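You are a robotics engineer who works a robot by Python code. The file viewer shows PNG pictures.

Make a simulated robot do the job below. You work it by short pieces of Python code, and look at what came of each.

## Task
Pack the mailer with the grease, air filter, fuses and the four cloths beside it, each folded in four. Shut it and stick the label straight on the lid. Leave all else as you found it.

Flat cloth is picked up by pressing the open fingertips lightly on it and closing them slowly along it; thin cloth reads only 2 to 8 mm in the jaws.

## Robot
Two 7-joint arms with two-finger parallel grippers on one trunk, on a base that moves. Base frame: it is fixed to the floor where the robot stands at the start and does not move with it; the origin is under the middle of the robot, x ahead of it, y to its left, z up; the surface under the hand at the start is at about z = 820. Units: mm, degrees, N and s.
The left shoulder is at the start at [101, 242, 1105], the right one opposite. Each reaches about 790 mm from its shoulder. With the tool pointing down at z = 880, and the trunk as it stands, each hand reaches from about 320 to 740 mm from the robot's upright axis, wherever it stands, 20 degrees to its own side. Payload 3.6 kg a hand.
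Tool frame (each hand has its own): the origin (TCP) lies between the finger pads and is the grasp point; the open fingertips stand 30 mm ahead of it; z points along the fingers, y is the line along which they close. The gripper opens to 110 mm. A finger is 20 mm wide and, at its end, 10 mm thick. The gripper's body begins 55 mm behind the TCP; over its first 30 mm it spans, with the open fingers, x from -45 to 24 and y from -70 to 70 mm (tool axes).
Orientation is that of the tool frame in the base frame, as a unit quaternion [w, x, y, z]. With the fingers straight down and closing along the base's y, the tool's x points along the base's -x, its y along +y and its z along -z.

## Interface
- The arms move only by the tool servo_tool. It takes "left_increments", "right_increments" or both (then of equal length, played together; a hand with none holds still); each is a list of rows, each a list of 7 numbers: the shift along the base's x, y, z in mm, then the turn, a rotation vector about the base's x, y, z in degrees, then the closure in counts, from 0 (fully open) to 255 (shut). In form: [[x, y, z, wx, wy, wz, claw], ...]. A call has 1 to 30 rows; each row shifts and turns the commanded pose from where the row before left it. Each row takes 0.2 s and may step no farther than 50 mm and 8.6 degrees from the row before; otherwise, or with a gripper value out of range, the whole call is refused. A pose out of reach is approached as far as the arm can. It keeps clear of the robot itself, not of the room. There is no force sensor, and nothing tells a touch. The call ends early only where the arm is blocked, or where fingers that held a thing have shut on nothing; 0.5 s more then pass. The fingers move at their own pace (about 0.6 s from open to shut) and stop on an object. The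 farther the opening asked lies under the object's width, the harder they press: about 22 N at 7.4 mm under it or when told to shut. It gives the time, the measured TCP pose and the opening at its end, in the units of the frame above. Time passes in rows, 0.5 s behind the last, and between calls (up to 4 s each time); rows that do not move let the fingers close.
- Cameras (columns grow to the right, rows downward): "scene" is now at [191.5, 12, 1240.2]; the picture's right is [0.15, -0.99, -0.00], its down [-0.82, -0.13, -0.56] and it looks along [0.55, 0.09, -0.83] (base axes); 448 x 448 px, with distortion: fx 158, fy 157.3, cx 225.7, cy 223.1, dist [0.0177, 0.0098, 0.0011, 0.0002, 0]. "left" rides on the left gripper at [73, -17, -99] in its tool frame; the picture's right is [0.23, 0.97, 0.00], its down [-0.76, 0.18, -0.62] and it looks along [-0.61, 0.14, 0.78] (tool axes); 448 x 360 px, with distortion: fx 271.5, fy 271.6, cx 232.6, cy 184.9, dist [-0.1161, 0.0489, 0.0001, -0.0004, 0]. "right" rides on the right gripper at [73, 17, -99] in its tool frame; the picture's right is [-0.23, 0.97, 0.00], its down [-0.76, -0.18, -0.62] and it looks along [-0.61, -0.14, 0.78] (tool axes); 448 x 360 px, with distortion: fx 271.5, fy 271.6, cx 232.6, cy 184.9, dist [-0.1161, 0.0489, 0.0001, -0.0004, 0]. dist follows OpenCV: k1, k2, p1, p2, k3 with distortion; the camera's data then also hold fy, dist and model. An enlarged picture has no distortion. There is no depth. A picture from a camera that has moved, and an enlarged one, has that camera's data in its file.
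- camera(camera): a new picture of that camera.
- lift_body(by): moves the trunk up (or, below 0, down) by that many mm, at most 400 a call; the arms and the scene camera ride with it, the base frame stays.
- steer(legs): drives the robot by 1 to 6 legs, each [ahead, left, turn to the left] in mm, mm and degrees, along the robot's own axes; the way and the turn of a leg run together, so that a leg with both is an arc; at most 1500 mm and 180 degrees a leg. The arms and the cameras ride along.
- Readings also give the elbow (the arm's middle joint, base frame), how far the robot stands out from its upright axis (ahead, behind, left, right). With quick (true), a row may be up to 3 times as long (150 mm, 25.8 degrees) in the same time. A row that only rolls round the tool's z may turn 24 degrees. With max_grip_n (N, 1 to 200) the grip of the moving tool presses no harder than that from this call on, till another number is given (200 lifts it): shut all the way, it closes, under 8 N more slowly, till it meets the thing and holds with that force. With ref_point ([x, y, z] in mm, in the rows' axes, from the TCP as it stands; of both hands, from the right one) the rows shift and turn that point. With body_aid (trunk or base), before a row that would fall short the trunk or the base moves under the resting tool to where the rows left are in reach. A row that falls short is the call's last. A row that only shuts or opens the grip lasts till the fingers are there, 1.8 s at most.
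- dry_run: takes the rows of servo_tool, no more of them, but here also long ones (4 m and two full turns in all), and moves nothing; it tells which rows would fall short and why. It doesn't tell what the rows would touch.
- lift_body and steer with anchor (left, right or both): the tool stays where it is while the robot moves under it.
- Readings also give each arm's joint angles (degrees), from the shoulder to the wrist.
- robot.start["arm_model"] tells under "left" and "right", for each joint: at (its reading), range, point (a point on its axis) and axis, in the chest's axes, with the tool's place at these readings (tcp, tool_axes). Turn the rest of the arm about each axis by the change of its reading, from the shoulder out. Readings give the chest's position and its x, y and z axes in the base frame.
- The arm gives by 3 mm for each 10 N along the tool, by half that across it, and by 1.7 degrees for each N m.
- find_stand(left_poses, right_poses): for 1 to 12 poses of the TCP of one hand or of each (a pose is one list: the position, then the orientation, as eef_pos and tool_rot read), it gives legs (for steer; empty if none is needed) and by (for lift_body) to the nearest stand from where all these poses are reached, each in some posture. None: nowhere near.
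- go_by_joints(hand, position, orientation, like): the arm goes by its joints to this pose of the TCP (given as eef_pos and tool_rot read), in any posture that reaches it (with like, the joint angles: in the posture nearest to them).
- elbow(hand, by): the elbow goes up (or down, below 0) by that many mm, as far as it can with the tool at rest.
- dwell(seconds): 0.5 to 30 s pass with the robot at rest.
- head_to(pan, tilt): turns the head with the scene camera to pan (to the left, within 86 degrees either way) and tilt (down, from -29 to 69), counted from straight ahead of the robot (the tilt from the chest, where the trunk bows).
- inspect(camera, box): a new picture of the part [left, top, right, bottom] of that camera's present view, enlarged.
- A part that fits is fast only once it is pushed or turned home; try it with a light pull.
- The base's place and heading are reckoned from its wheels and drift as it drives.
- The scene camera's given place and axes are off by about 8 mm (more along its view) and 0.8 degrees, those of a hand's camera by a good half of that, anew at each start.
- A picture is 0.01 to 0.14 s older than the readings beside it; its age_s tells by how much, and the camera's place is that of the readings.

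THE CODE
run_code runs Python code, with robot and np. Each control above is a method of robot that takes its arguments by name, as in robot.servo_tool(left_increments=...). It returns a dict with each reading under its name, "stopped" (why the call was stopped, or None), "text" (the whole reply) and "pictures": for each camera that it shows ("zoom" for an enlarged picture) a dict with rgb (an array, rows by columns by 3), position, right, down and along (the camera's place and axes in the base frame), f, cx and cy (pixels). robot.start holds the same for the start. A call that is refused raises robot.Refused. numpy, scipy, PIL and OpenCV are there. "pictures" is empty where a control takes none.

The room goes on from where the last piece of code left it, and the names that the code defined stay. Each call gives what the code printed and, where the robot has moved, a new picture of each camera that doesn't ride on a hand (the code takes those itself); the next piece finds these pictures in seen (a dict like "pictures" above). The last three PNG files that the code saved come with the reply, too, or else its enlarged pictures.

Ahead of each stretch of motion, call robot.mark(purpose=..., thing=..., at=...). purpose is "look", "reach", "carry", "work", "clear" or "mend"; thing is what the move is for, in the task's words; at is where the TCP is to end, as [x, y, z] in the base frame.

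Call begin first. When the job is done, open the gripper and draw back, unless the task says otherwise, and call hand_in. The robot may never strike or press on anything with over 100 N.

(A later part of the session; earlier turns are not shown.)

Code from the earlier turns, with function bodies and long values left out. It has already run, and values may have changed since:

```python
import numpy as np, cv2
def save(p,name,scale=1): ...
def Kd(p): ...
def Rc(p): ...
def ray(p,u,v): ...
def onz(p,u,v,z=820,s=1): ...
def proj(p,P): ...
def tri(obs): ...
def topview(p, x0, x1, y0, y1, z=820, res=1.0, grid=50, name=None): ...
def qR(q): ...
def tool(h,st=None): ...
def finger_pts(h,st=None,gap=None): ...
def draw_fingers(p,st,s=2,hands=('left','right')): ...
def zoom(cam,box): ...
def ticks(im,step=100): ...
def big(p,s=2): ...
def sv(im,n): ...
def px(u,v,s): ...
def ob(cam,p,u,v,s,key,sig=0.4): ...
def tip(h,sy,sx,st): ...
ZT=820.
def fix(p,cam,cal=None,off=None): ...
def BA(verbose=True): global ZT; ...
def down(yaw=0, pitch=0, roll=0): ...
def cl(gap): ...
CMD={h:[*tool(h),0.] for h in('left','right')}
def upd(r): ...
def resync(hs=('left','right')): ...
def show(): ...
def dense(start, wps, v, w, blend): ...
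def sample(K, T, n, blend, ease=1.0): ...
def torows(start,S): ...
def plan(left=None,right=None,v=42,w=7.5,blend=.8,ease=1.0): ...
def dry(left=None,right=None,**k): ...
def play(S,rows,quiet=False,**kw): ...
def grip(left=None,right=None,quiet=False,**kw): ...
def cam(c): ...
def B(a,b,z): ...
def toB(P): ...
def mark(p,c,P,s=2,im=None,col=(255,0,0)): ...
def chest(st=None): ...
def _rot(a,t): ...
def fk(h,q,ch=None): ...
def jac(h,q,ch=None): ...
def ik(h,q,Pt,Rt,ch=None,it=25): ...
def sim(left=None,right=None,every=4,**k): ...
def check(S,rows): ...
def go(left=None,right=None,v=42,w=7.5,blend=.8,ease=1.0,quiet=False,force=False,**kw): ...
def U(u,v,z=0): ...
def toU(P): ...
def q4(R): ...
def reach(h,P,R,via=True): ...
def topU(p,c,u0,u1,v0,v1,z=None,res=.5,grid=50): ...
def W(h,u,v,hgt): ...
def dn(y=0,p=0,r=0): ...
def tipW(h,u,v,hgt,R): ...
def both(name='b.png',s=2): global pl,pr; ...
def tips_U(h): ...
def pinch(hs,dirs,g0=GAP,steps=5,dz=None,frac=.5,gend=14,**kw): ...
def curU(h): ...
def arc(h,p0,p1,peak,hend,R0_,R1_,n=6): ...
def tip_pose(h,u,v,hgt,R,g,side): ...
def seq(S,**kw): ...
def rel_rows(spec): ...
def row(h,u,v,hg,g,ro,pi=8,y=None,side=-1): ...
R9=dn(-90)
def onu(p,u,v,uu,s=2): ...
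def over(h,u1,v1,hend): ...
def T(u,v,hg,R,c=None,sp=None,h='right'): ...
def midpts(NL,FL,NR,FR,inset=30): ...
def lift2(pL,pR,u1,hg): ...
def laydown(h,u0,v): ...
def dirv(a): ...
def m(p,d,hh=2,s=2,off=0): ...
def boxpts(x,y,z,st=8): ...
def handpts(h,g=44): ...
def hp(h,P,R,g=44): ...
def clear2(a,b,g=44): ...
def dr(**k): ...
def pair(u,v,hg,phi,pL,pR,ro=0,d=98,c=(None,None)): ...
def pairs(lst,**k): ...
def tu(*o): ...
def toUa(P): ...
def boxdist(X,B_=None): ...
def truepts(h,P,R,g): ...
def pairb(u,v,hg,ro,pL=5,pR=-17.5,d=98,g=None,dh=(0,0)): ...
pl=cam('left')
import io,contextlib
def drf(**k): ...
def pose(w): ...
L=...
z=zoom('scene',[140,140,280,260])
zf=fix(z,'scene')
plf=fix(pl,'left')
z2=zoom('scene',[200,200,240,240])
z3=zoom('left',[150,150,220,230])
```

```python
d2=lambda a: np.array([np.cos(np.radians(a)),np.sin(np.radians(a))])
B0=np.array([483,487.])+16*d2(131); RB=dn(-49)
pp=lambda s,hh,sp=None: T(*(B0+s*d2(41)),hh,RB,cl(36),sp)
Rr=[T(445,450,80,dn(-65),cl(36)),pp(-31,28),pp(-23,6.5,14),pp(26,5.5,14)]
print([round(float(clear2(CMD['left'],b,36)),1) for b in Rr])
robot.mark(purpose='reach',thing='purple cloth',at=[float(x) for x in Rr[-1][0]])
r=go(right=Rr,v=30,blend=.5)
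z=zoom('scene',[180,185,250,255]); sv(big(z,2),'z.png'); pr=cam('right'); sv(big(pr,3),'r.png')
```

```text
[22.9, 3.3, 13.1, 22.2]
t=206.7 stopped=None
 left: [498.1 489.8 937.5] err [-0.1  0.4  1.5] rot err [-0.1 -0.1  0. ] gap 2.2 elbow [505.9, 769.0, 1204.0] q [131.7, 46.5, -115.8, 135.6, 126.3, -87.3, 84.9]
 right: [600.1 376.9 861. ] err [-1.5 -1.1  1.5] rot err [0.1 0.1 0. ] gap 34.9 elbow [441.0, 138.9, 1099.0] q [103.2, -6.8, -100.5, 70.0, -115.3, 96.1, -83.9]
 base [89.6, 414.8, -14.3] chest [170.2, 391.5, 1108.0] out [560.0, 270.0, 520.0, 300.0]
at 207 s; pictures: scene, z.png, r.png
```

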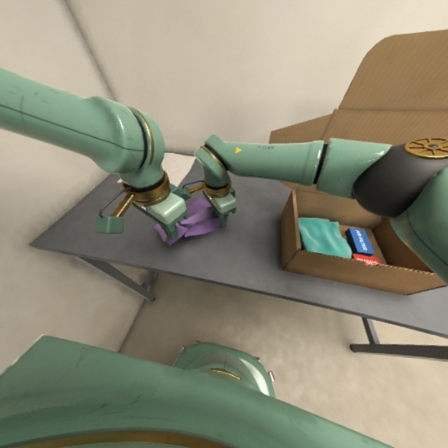

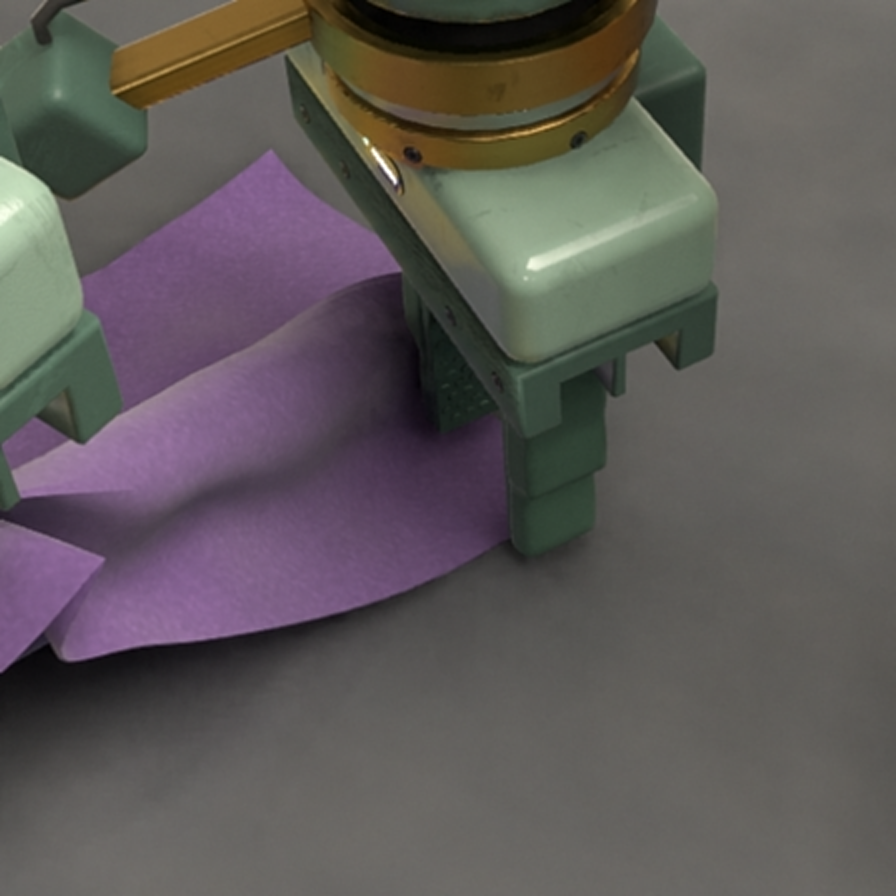

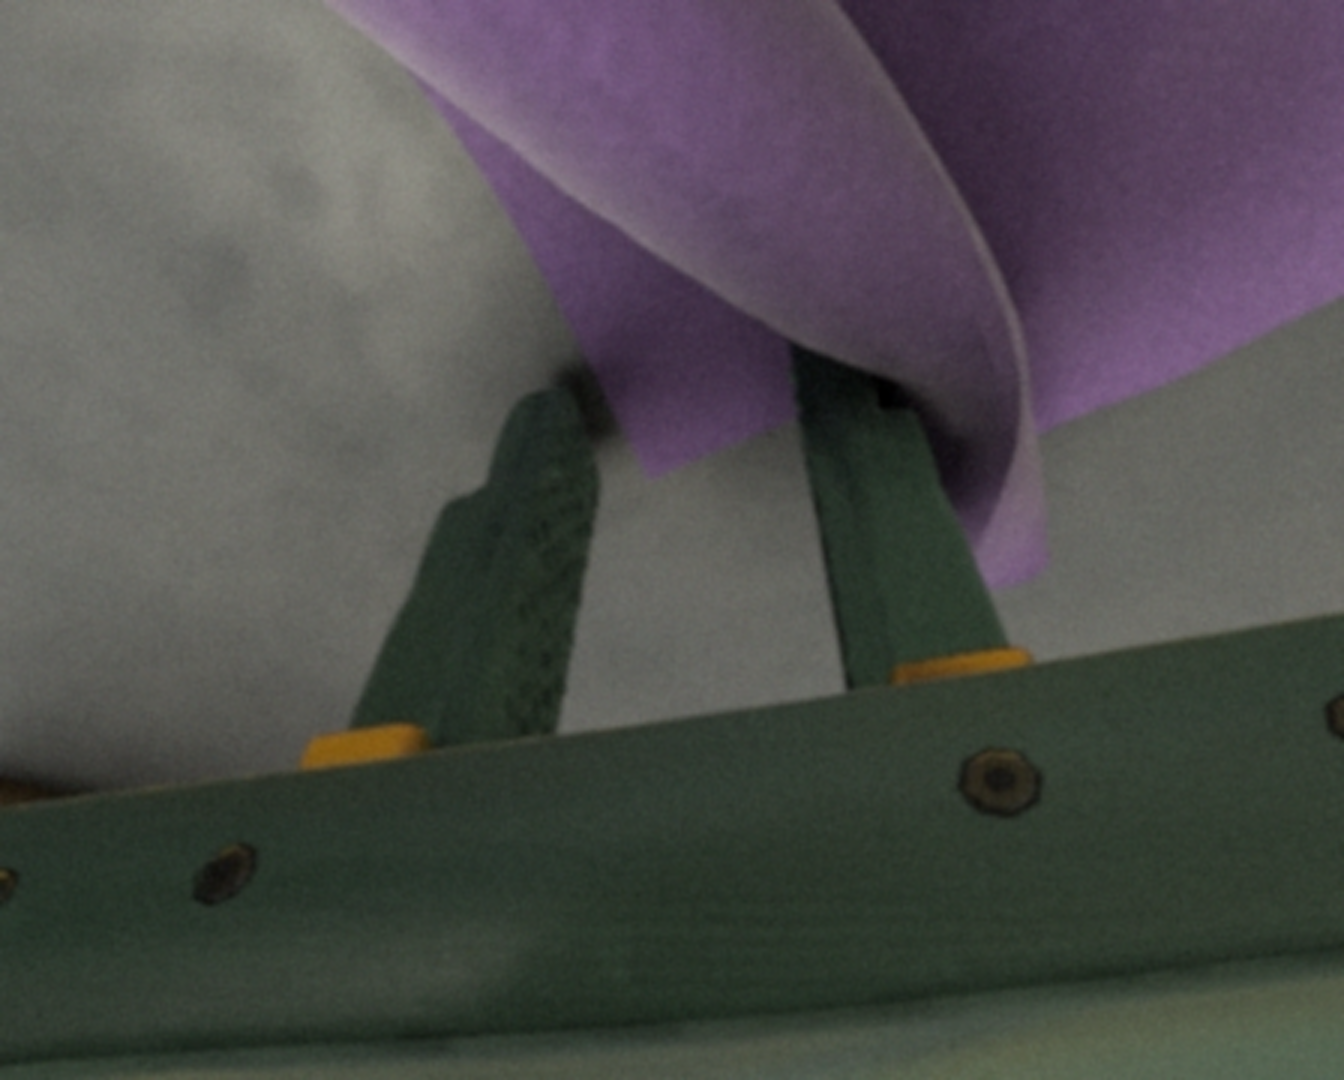

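```python
prf=fix(pr,'right')
m(prf,dict(B=(651,477),ab=(560,305),ab2=(440,110),bc=(795,423),C=(1340,298)),hh=1,s=3); print(tips_U('right'))
Bn=toU(onz(prf,651,477,ZT+1,3))[:2]
print((Bn-B0)@d2(41),(Bn-B0)@d2(131))
s0=(Bn-B0)@d2(41)
r=go(right=[pp(25,15,10),pp(s0+28,15,10),pp(s0+28,-1,8)],v=12,blend=.4)
pr=cam('right'); sv(big(pr,2),'r.png')
```

```text
B [492. 496.]; ab [464. 518.]; ab2 [437. 538.]; bc [509. 518.]; C [576. 584.]; 
[[477.7 503.3 828. ]
 [504.1 526.2 828. ]]
12.488709956042163 -15.370192753046373
t=208.2 stopped=None
 left: [497.9 489.8 937.7] err [-0.3  0.4  1.7] rot err [-0.1 -0.1  0. ] gap 2.2 elbow [505.9, 769.0, 1204.0] q [131.6, 46.5, -115.8, 135.6, 126.3, -87.3, 84.9]
 right: [612.7 384.1 855.6] err [-1.8 -0.4  2.6] rot err [0.2 0.  0.1] gap 34.9 elbow [440.8, 156.1, 1094.1] q [102.4, -9.8, -101.0, 63.9, -114.6, 95.5, -86.9]
 base [89.6, 414.8, -14.3] chest [169.7, 391.6, 1108.2] out [570.0, 270.0, 520.0, 300.0]
at 208 s; pictures: scene, r.png
```

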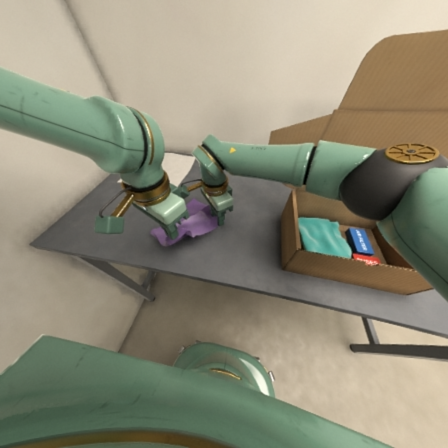

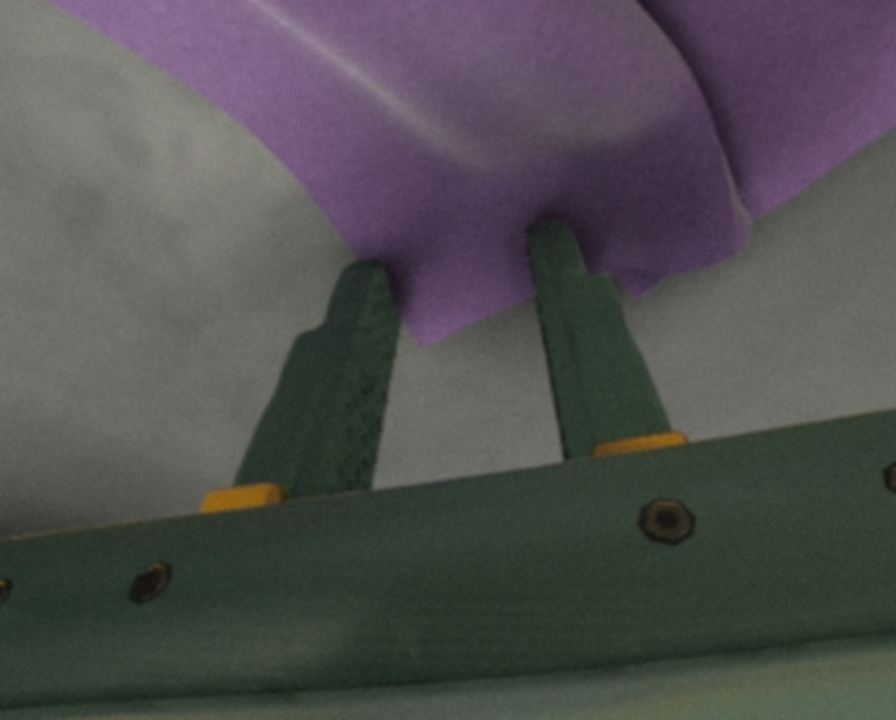

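```python
robot.mark(purpose='work',thing='purple cloth',at=[float(x) for x in pp(s0+50,0)[0]])
r=go(right=[pp(s0+29,7,8),pp(s0+35,7,8),pp(s0+35,-1,8)],v=8,blend=.3,quiet=True)
pr0=cam('right')
r=pinch(['right'],{'right':dirv(41)},g0=36)
pr=cam('right'); sv(np.hstack([big(pr0,2),big(pr,2)]),'b.png'); print(tips_U('right'),tips_U('left'))
```

```text
t=211.4 stopped=None
 left: [498.  489.7 937.6] err [-0.2  0.3  1.6] rot err [-0.1 -0.1  0. ] gap 2.2 elbow [505.9, 769.0, 1204.0] q [131.7, 46.5, -115.8, 135.6, 126.3, -87.3, 84.9]
 right: [633.4 394.1 855.6] err [-2.1 -1.   2.6] rot err [0.2 0.  0. ] gap 0.0 elbow [439.0, 183.1, 1092.1] q [101.9, -14.9, -101.6, 53.2, -113.1, 96.1, -92.8]
 base [89.6, 414.8, -14.3] chest [170.0, 391.5, 1108.1] out [590.0, 270.0, 520.0, 310.0]
[[519.  539.6 822.6]
 [519.  539.6 822.6]] [[361.3 595.2 911. ]
 [362.2 597.2 911. ]]
at 211 s; pictures: scene, b.png
```

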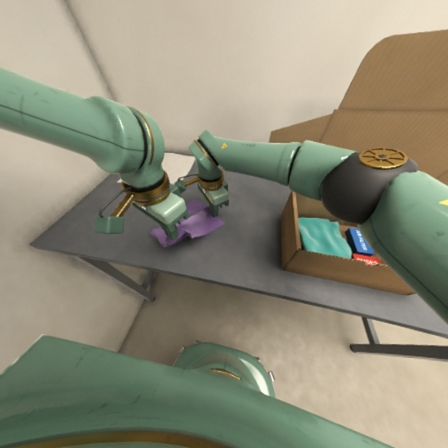

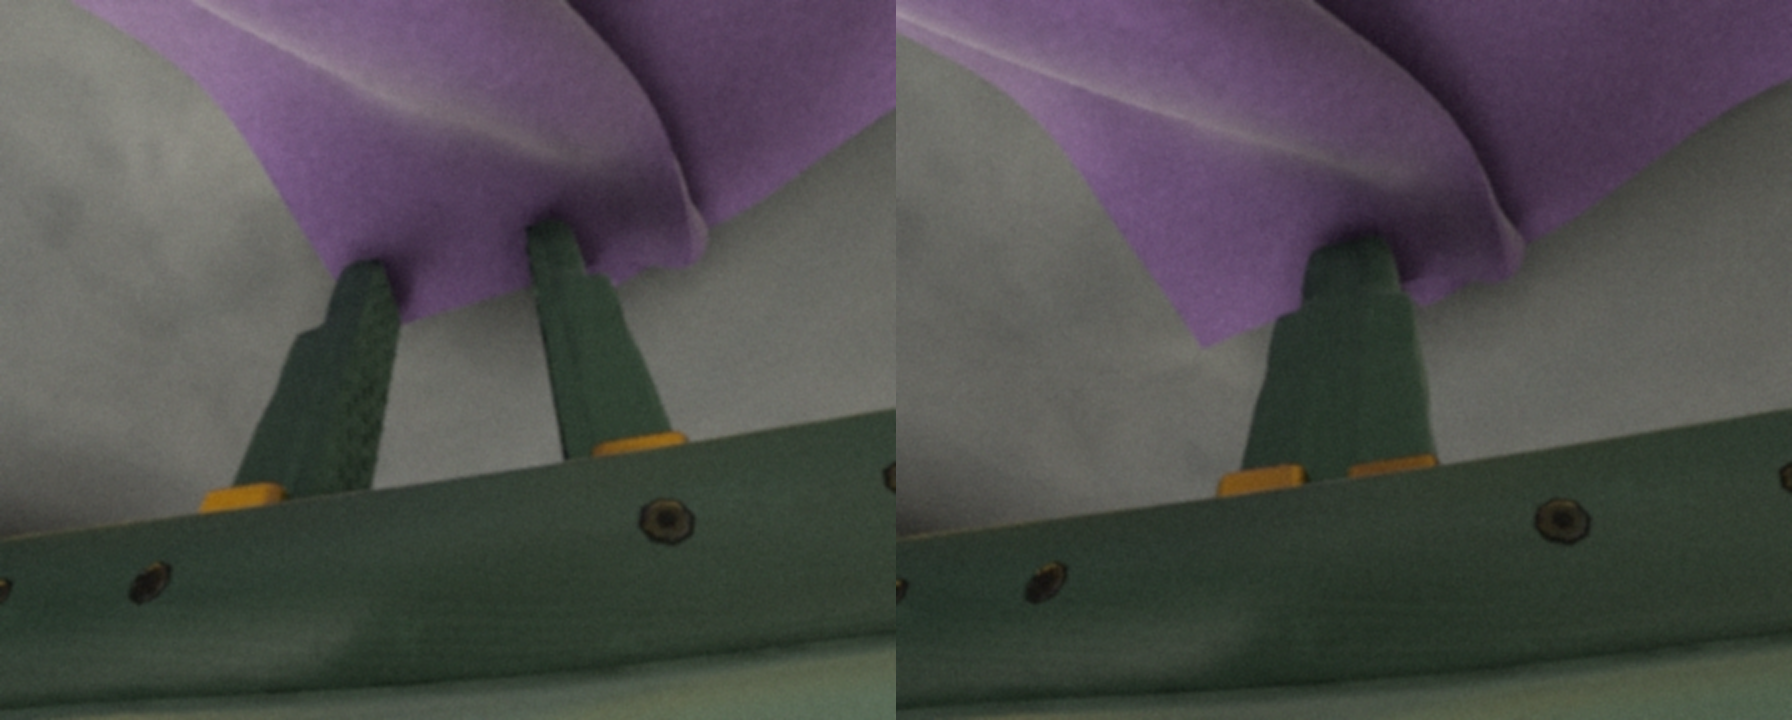

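```python
RB=dn(-49,0,3); B0=B0+3*d2(131)
robot.mark(purpose='mend',thing='purple cloth',at=[float(x) for x in pp(s0+50,0)[0]])
r=go(right=[T(*(B0+(s0+50)*d2(41)),9,RB,cl(8),8),pp(s0+35,9,8),pp(s0+35,8,8),pp(s0+35,-2.6,8)],v=8,blend=.3)
pr0=cam('right'); sv(big(pr0,2),'r.png')
```

```text
t=213.0 stopped=None
 left: [497.7 489.9 937.7] err [-0.5  0.5  1.7] rot err [-0.1 -0.1  0. ] gap 2.2 elbow [505.9, 769.0, 1204.9] q [131.4, 46.5, -115.8, 135.5, 126.0, -87.2, 84.9]
 right: [616.2 388.8 856.3] err [-1.8 -0.9  4.9] rot err [-0.2 -0.  -0.1] gap 35.7 elbow [440.1, 152.1, 1089.9] q [101.2, -9.1, -99.3, 65.6, -118.0, 94.1, -84.5]
 base [89.6, 414.8, -14.3] chest [169.2, 391.6, 1109.1] out [570.0, 270.0, 520.0, 300.0]
at 213 s; pictures: scene, r.png
```

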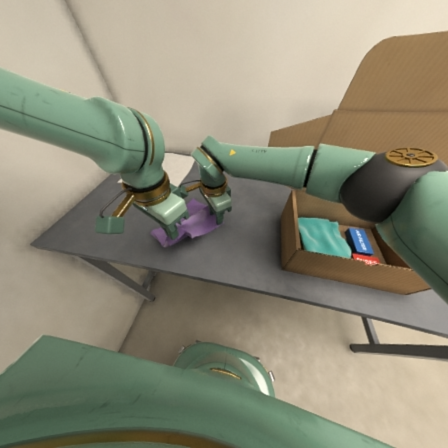

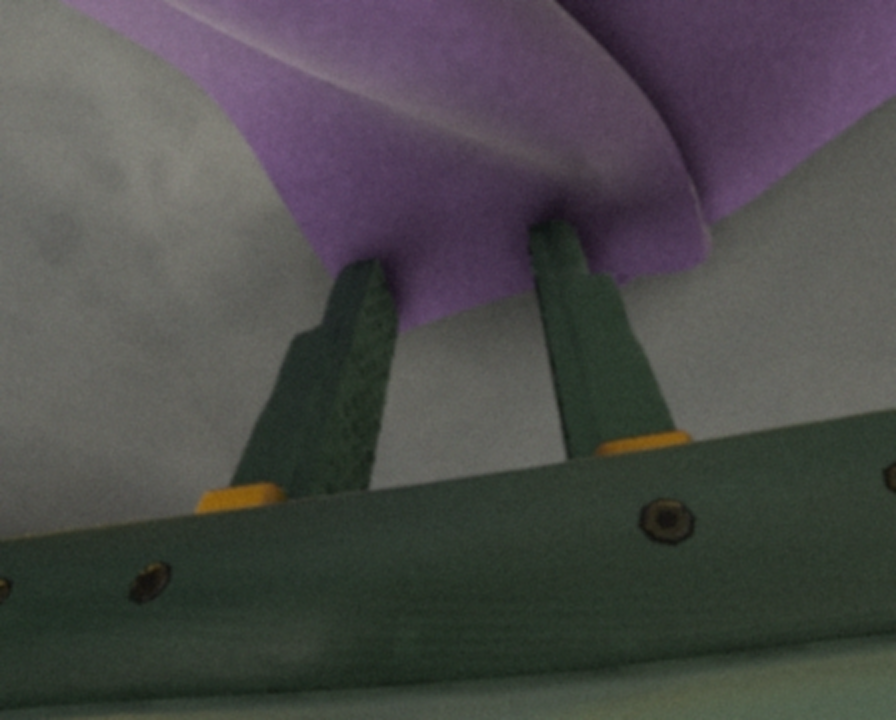

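```python
r=pinch(['right'],{'right':dirv(41)},g0=36)
pr=cam('right'); sv(big(pr,2),'r.png'); print(tips_U('right'),tips_U('left'))
z=zoom('scene',[140,160,260,260]); sv(big(z,2),'z.png')
```

```text
t=214.5 stopped=None
 left: [497.9 489.8 937.6] err [-0.3  0.4  1.6] rot err [-0.1 -0.1  0. ] gap 2.2 elbow [505.9, 769.0, 1204.9] q [131.4, 46.5, -115.8, 135.5, 126.1, -87.2, 84.9]
 right: [630.6 396.7 855.4] err [-2.1 -0.4  4. ] rot err [-0.   0.2 -0. ] gap 2.1 elbow [440.0, 171.9, 1088.1] q [100.8, -12.7, -99.5, 58.2, -116.8, 94.2, -88.6]
 base [89.6, 414.8, -14.3] chest [169.4, 391.6, 1109.0] out [580.0, 270.0, 520.0, 310.0]
[[516.  541.7 822.4]
 [517.5 543.1 822.5]] [[361.2 595.2 911. ]
 [362.1 597.2 911. ]]
at 215 s; pictures: scene, r.png, z.png
```

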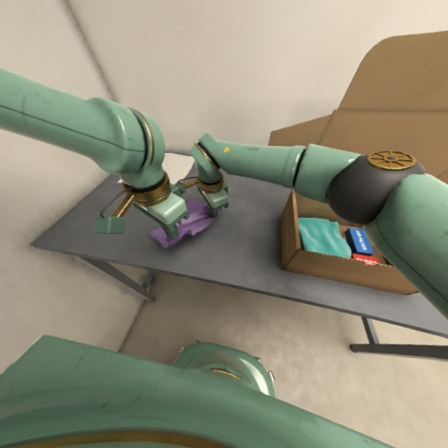

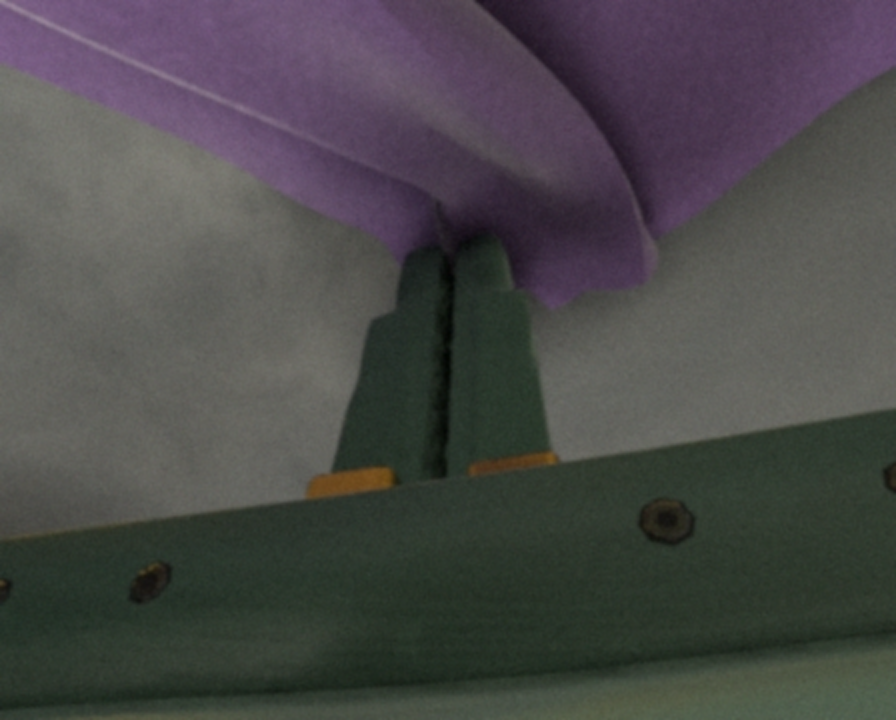

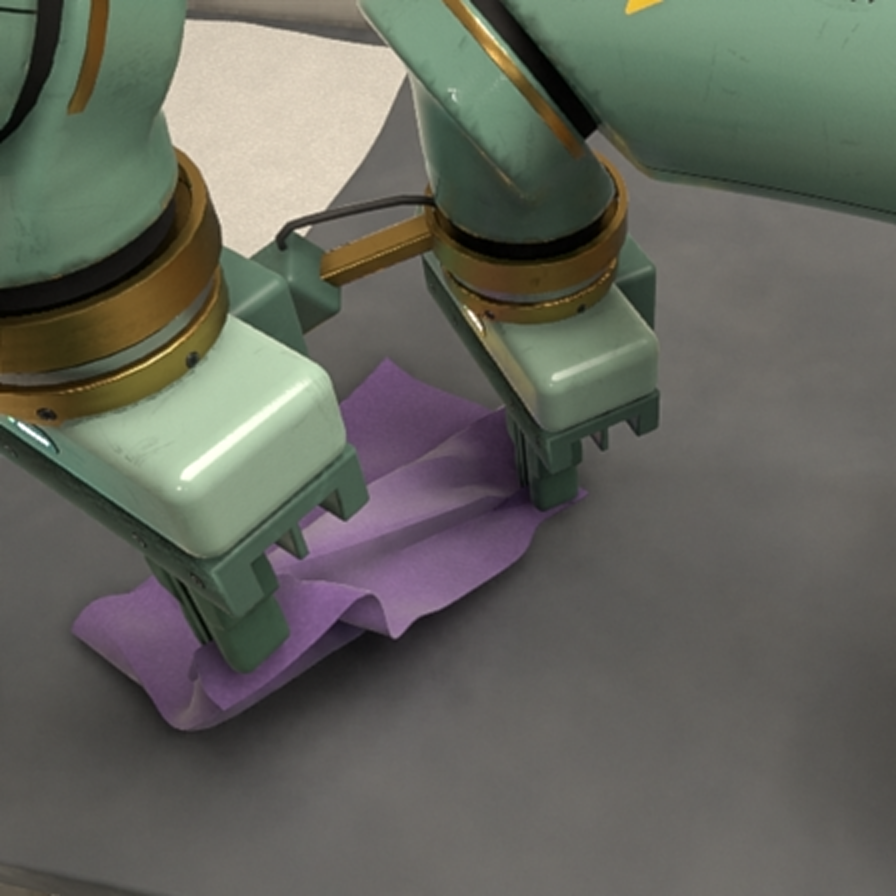

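```python
L=[T(356,622,112,dn(-36),h='left'),T(368,662,170,dn(-62),h='left'),T(402,702,232,R9,h='left')]
Rr=[T(508,530,60,dn(-50)),T(465,505,160,dn(-68)),T(402,490,232,R9)]
print([round(float(clear2(a,b,3)),1) for a,b in zip(L,Rr)],[round(float(np.linalg.norm(a[0]-b[0])),0) for a,b in zip(L,Rr)])
S_,rows_=plan(L,Rr,30,7.5,.8,1.0)
print([round(float(clear2(a,b,3)),0) for a,b in zip(S_['left'],S_['right'])],[round(float(np.linalg.norm(a[0]-b[0])),0) for a,b in zip(S_['left'],S_['right'])])
assert min(clear2(a,b,3) for a,b in zip(S_['left'],S_['right']))>8
robot.mark(purpose='work',thing='purple cloth',at=[float(x) for x in Rr[-1][0]])
r=go(left=L,right=Rr,v=30)
z=zoom('scene',[95,145,235,255]); sv(big(z,2),'z.png'); both('b.png')
```

```text
[39.0, 44.8, 68.7] [182.0, 186.0, 215.0]
[37.0, 36.0, 37.0, 37.0, 39.0, 43.0, 46.0, 50.0, 58.0, 66.0, 69.0] [184.0, 185.0, 185.0, 183.0, 183.0, 185.0, 188.0, 191.0, 199.0, 210.0, 215.0]
t=217.2 stopped=None
 left: [ 562.   582.2 1080. ] err [-1.  -0.2  2. ] rot err [-0.   0.4 -0.3] gap 2.2 elbow [448.1, 840.1, 1205.1] q [141.7, 62.1, -102.5, 118.5, 160.7, -125.6, 11.1]
 right: [ 506.1  374.7 1088.1] err [-1.7 -0.1  2.1] rot err [ 0.2 -0.  -0. ] gap 1.9 elbow [412.1, 105.1, 1226.1] q [125.6, 0.7, -82.0, 88.4, -109.3, 121.4, -41.1]
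 base [89.7, 414.8, -14.3] chest [170.5, 391.6, 1107.1] out [480.0, 270.0, 570.0, 300.0]
at 218 s; pictures: scene, z.png, b.png
```

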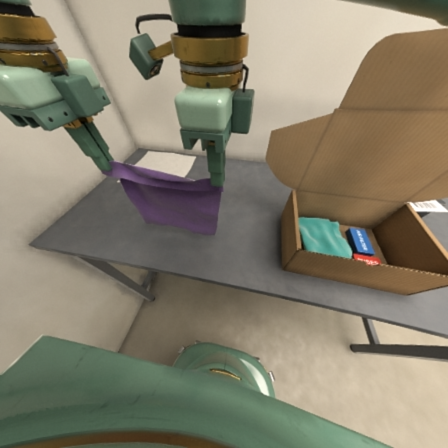

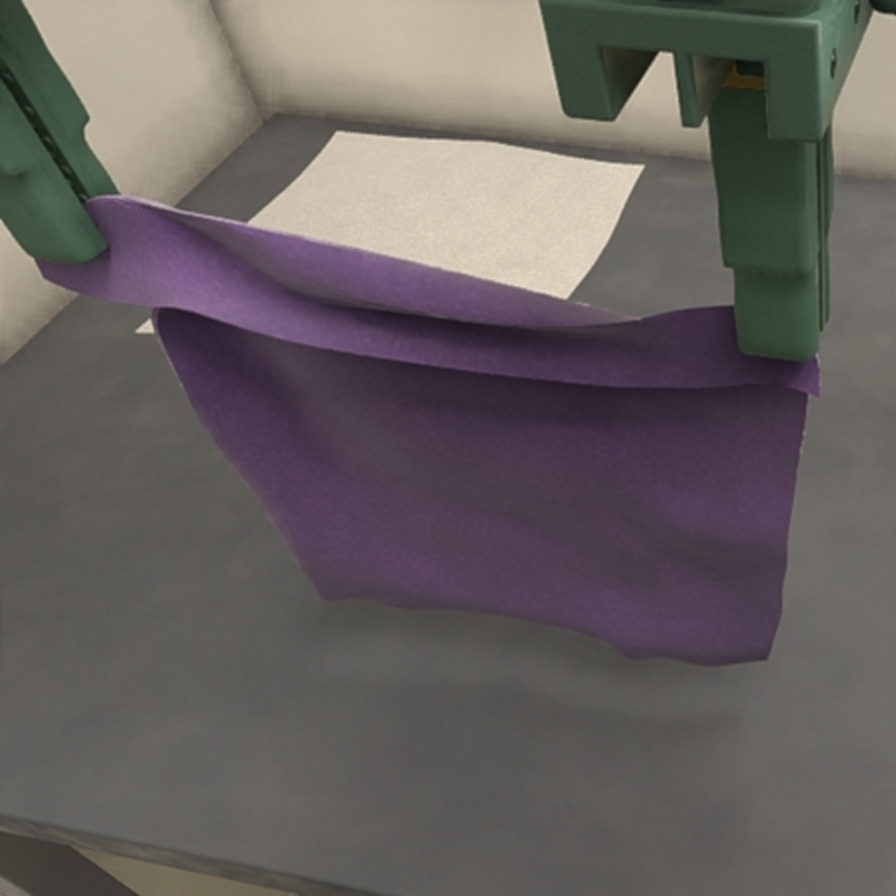

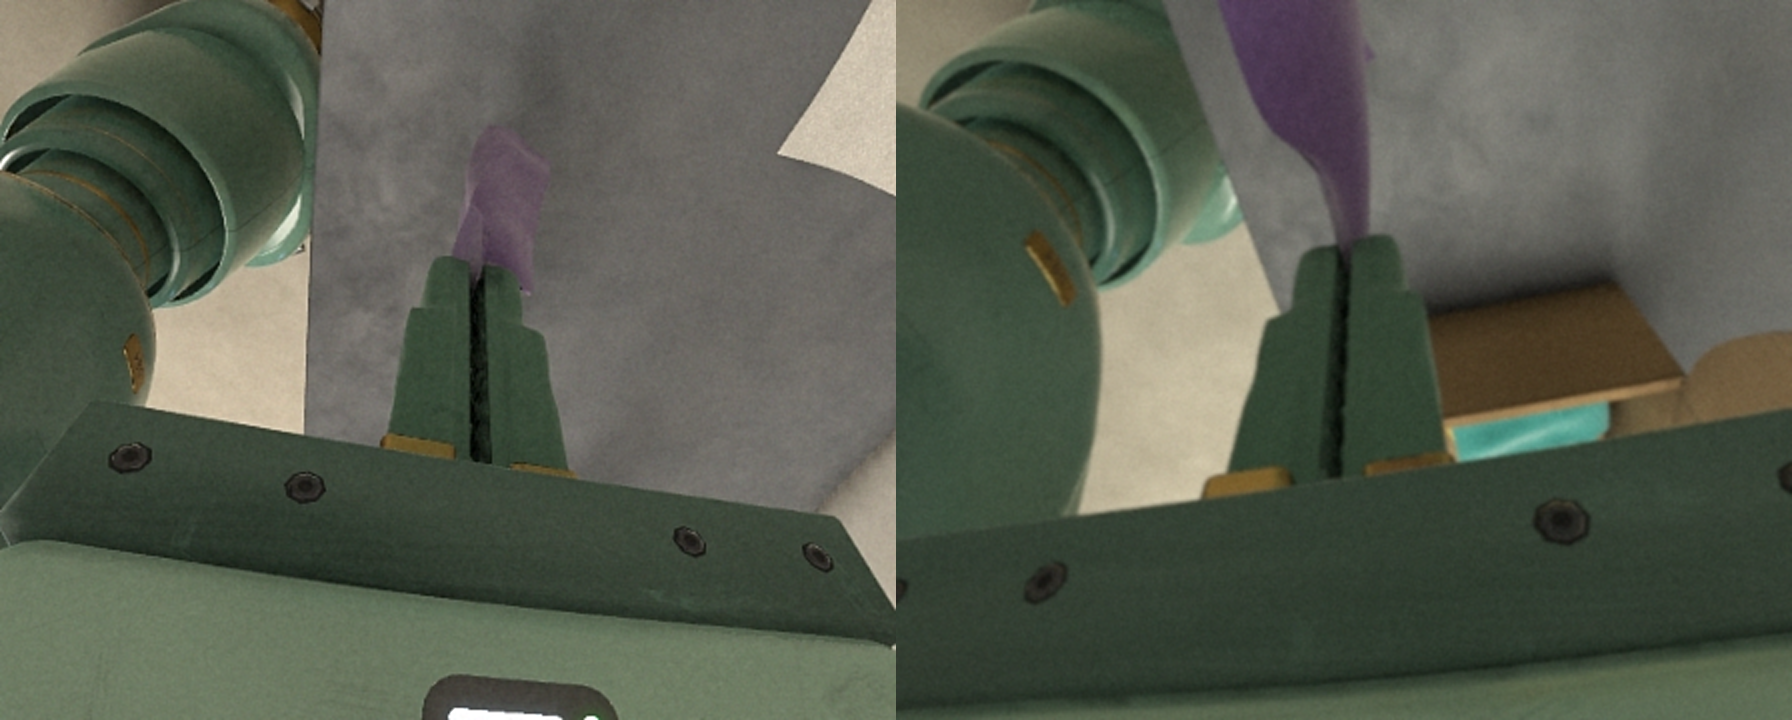

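```python
def onu(p,x,y,u0,s=2):
    a=toU(onz(p,x,y,ZT,s)); b=toU(onz(p,x,y,ZT+200,s)); t=(u0-a[0])/(b[0]-a[0]); r=a+t*(b-a); r[2]-=ZT; return r.round(0)
z=zoom('scene',[95,145,235,255]); zf=fix(z,'scene')
for nm,(x,y) in dict(BR=(770,658),BM=(540,620),BL=(325,598),tailR=(820,394),tailM=(480,373),tailL=(38,262),ridgeM=(400,257)).items(): print(nm,onu(zf,x,y,400),onu(zf,x,y,415))
sv(big(z,2),'z.png'); z2=zoom('left',[200,40,310,170]); sv(big(z2,2),'z2.png')
```

```text
BR [400. 502.  79.] [415. 507.  56.]
BM [400. 597.  77.] [415. 609.  54.]
BL [400. 697.  64.] [415. 716.  40.]
tailR [400. 480. 217.] [415. 484. 203.]
tailM [400. 585. 206.] [415. 596. 192.]
tailL [400. 724. 225.] [415. 744. 212.]
ridgeM [400. 598. 244.] [415. 609. 233.]
at 219 s; pictures: z.png, z2.png
```

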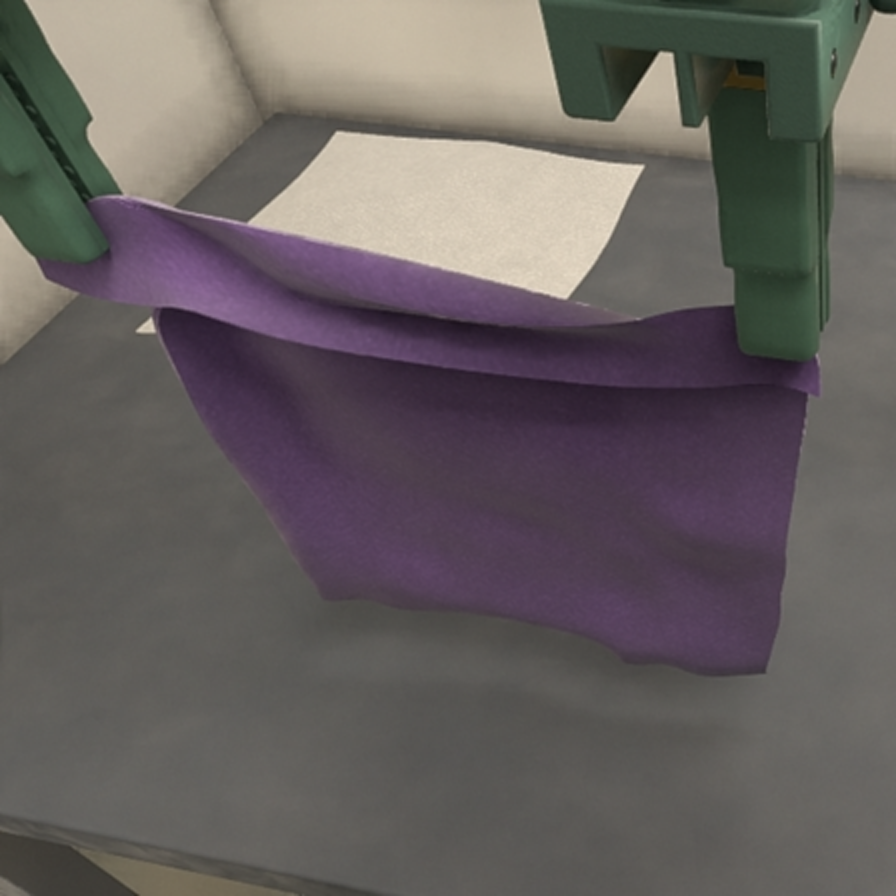

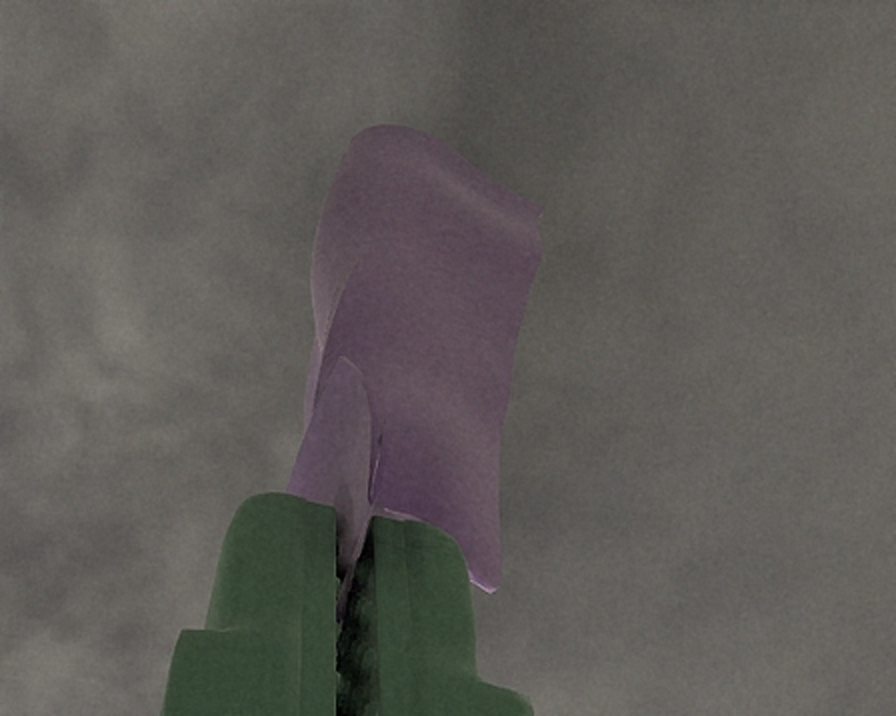

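```python
z2f=fix(z2,'left')
for a in [(385,125),(350,145),(430,135),(540,215)]:
    print(a,tu((zf,325,598,2),(z2f,*a,2)))
for a in [(385,125),(540,215),(540,262),(500,430),(495,590)]:
    print(a,[ (lambda X:(X-np.array([0,0,ZT])).round(0).tolist())(toU(onz(z2f,*a,ZT+hh,2))) for hh in (25,100,170,200)])
z3=zoom('right',[150,0,290,140]); sv(big(z3,2),'z3.png')
z4=zoom('scene',[100,155,150,205]); sv(big(z4,2),'z4.png')
```

```text
(385, 125) (array([409., 707.,  51.]), [1.1, 1.1])
(350, 145) (array([404., 703.,  58.]), [0.3, 0.3])
(430, 135) (array([415., 709.,  48.]), [5.2, 5.2])
(540, 215) (array([429., 705.,  51.]), [19.2, 19.2])
(385, 125) [[412.0, 701.0, 25.0], [406.0, 718.0, 100.0], [401.0, 734.0, 170.0], [398.0, 741.0, 200.0]]
(540, 215) [[452.0, 690.0, 25.0], [437.0, 709.0, 100.0], [423.0, 727.0, 170.0], [417.0, 735.0, 200.0]]
(540, 262) [[455.0, 679.0, 25.0], [440.0, 701.0, 100.0], [425.0, 722.0, 170.0], [419.0, 730.0, 200.0]]
(500, 430) [[458.0, 637.0, 25.0], [442.0, 668.0, 100.0], [427.0, 697.0, 170.0], [421.0, 709.0, 200.0]]
(495, 590) [[470.0, 592.0, 25.0], [452.0, 633.0, 100.0], [434.0, 671.0, 170.0], [427.0, 687.0, 200.0]]
at 219 s; pictures: z3.png, z4.png
```

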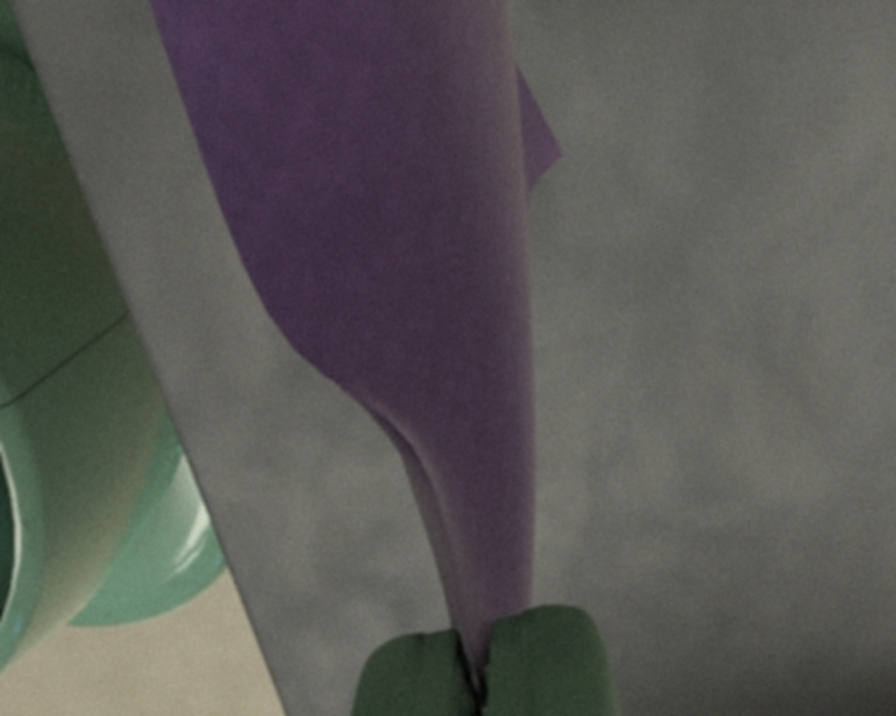

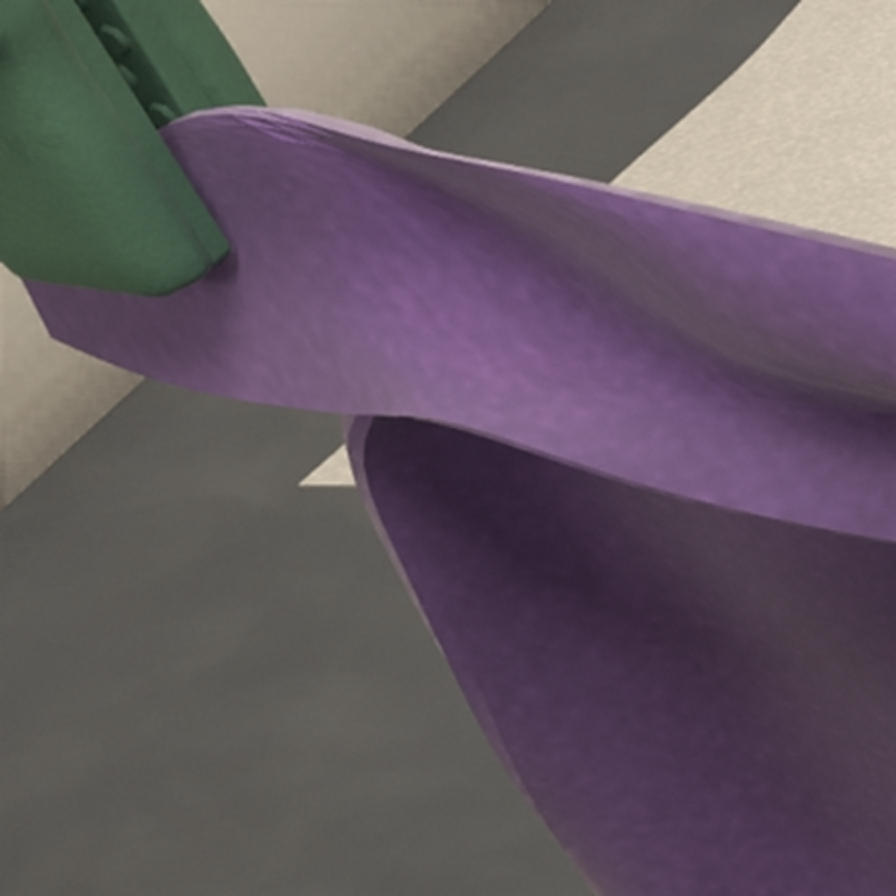

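```python
r=go(left=[T(400,707,218,dn(-35),h='left')],right=[T(400,490,218,R9)],v=20,w=8)
z=zoom('scene',[95,145,235,255]); sv(big(z,2),'z.png'); z2=zoom('left',[110,40,330,216]); sv(big(z2,2),'z2.png')
```

```text
t=221.2 stopped=None
 left: [ 561.3  585.4 1065.3] err [-1.  -2.3  1.3] rot err [-0.2  0.6 -0.6] gap 2.5 elbow [435.0, 843.9, 1219.9] q [150.3, 61.9, -115.5, 120.3, 155.7, -115.9, 57.9]
 right: [ 505.   376.3 1074.6] err [-0.8  1.   2.6] rot err [ 0.6 -0.2  0.1] gap 2.1 elbow [415.9, 103.0, 1217.0] q [123.5, 1.0, -82.2, 90.3, -110.1, 119.6, -38.9]
 base [89.7, 414.8, -14.3] chest [170.2, 391.3, 1108.2] out [480.0, 270.0, 580.0, 300.0]
at 222 s; pictures: scene, z.png, z2.png
```

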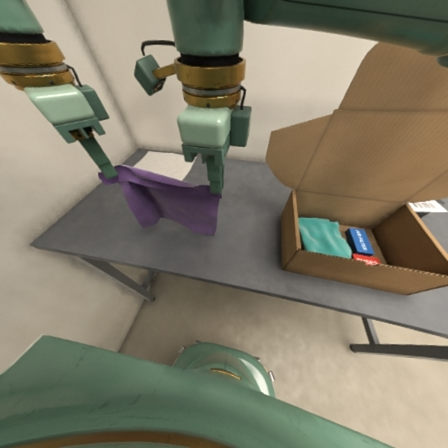

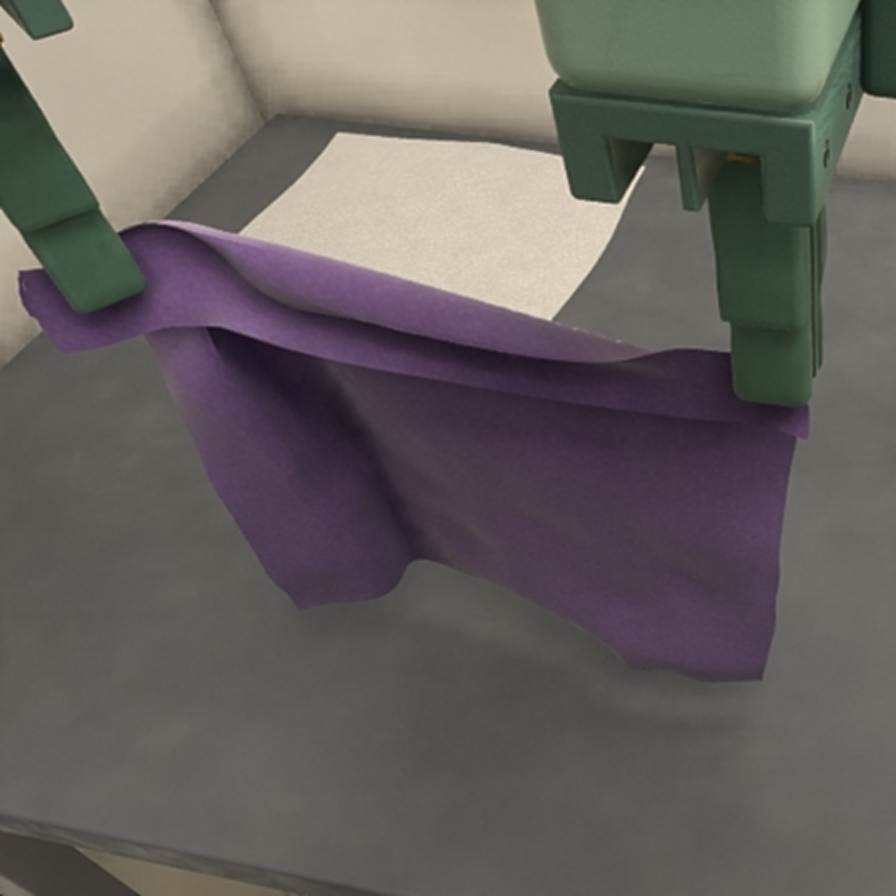

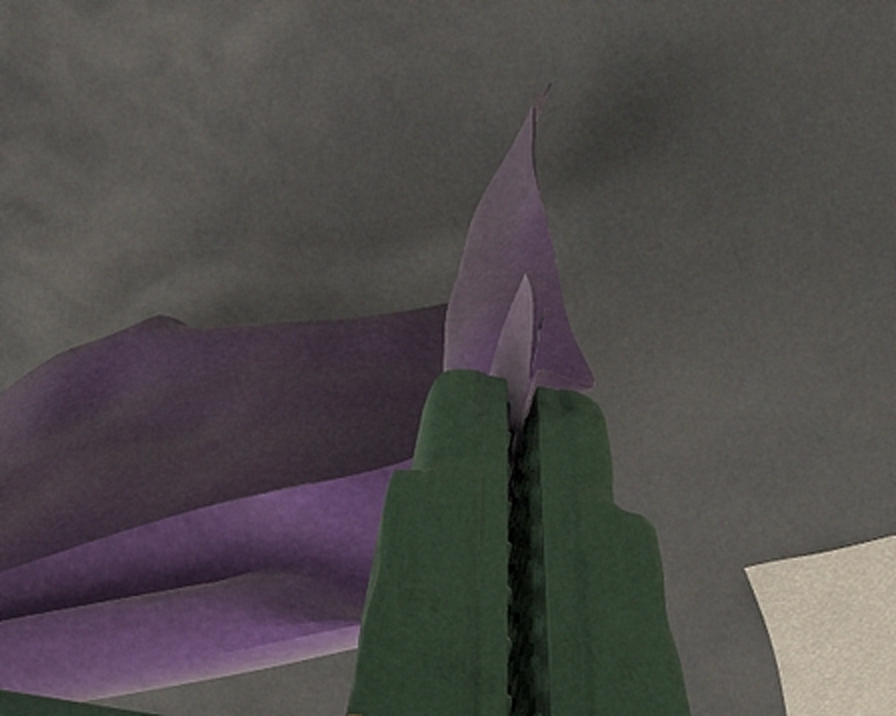

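```python
path=[(398,188,-45),(412,170,-55),(450,160,-60),(556,70,-65)]
L=[T(u,703,hh,dn(y),h='left') for u,hh,y in path]
Rr=[T(u,490,hh,R9,h='right') for u,hh,y in path]
robot.mark(purpose='work',thing='purple cloth',at=[float(x) for x in Rr[-1][0]])
r=go(left=L,right=Rr,v=24)
z=zoom('scene',[115,145,255,265]); sv(big(z,2),'z.png'); both('b.png')
```

```text
t=224.7 stopped=None
 left: [712.6 545.1 917.9] err [ 0.1 -0.5  1.9] rot err [ 0.2  0.3 -0.2] gap 2.2 elbow [524.9, 761.9, 1143.9] q [114.7, 46.3, -106.6, 88.7, 128.7, -99.1, 6.1]
 right: [655.1 337.1 926.5] err [-2.   0.1  2.5] rot err [ 0.1 -0.2  0.1] gap 2.1 elbow [439.9, 141.9, 1130.1] q [108.4, -7.2, -97.0, 55.8, -114.1, 104.5, -60.8]
 base [89.6, 414.8, -14.3] chest [170.0, 391.5, 1108.5] out [630.0, 270.0, 520.0, 300.0]
at 225 s; pictures: scene, z.png, b.png
```

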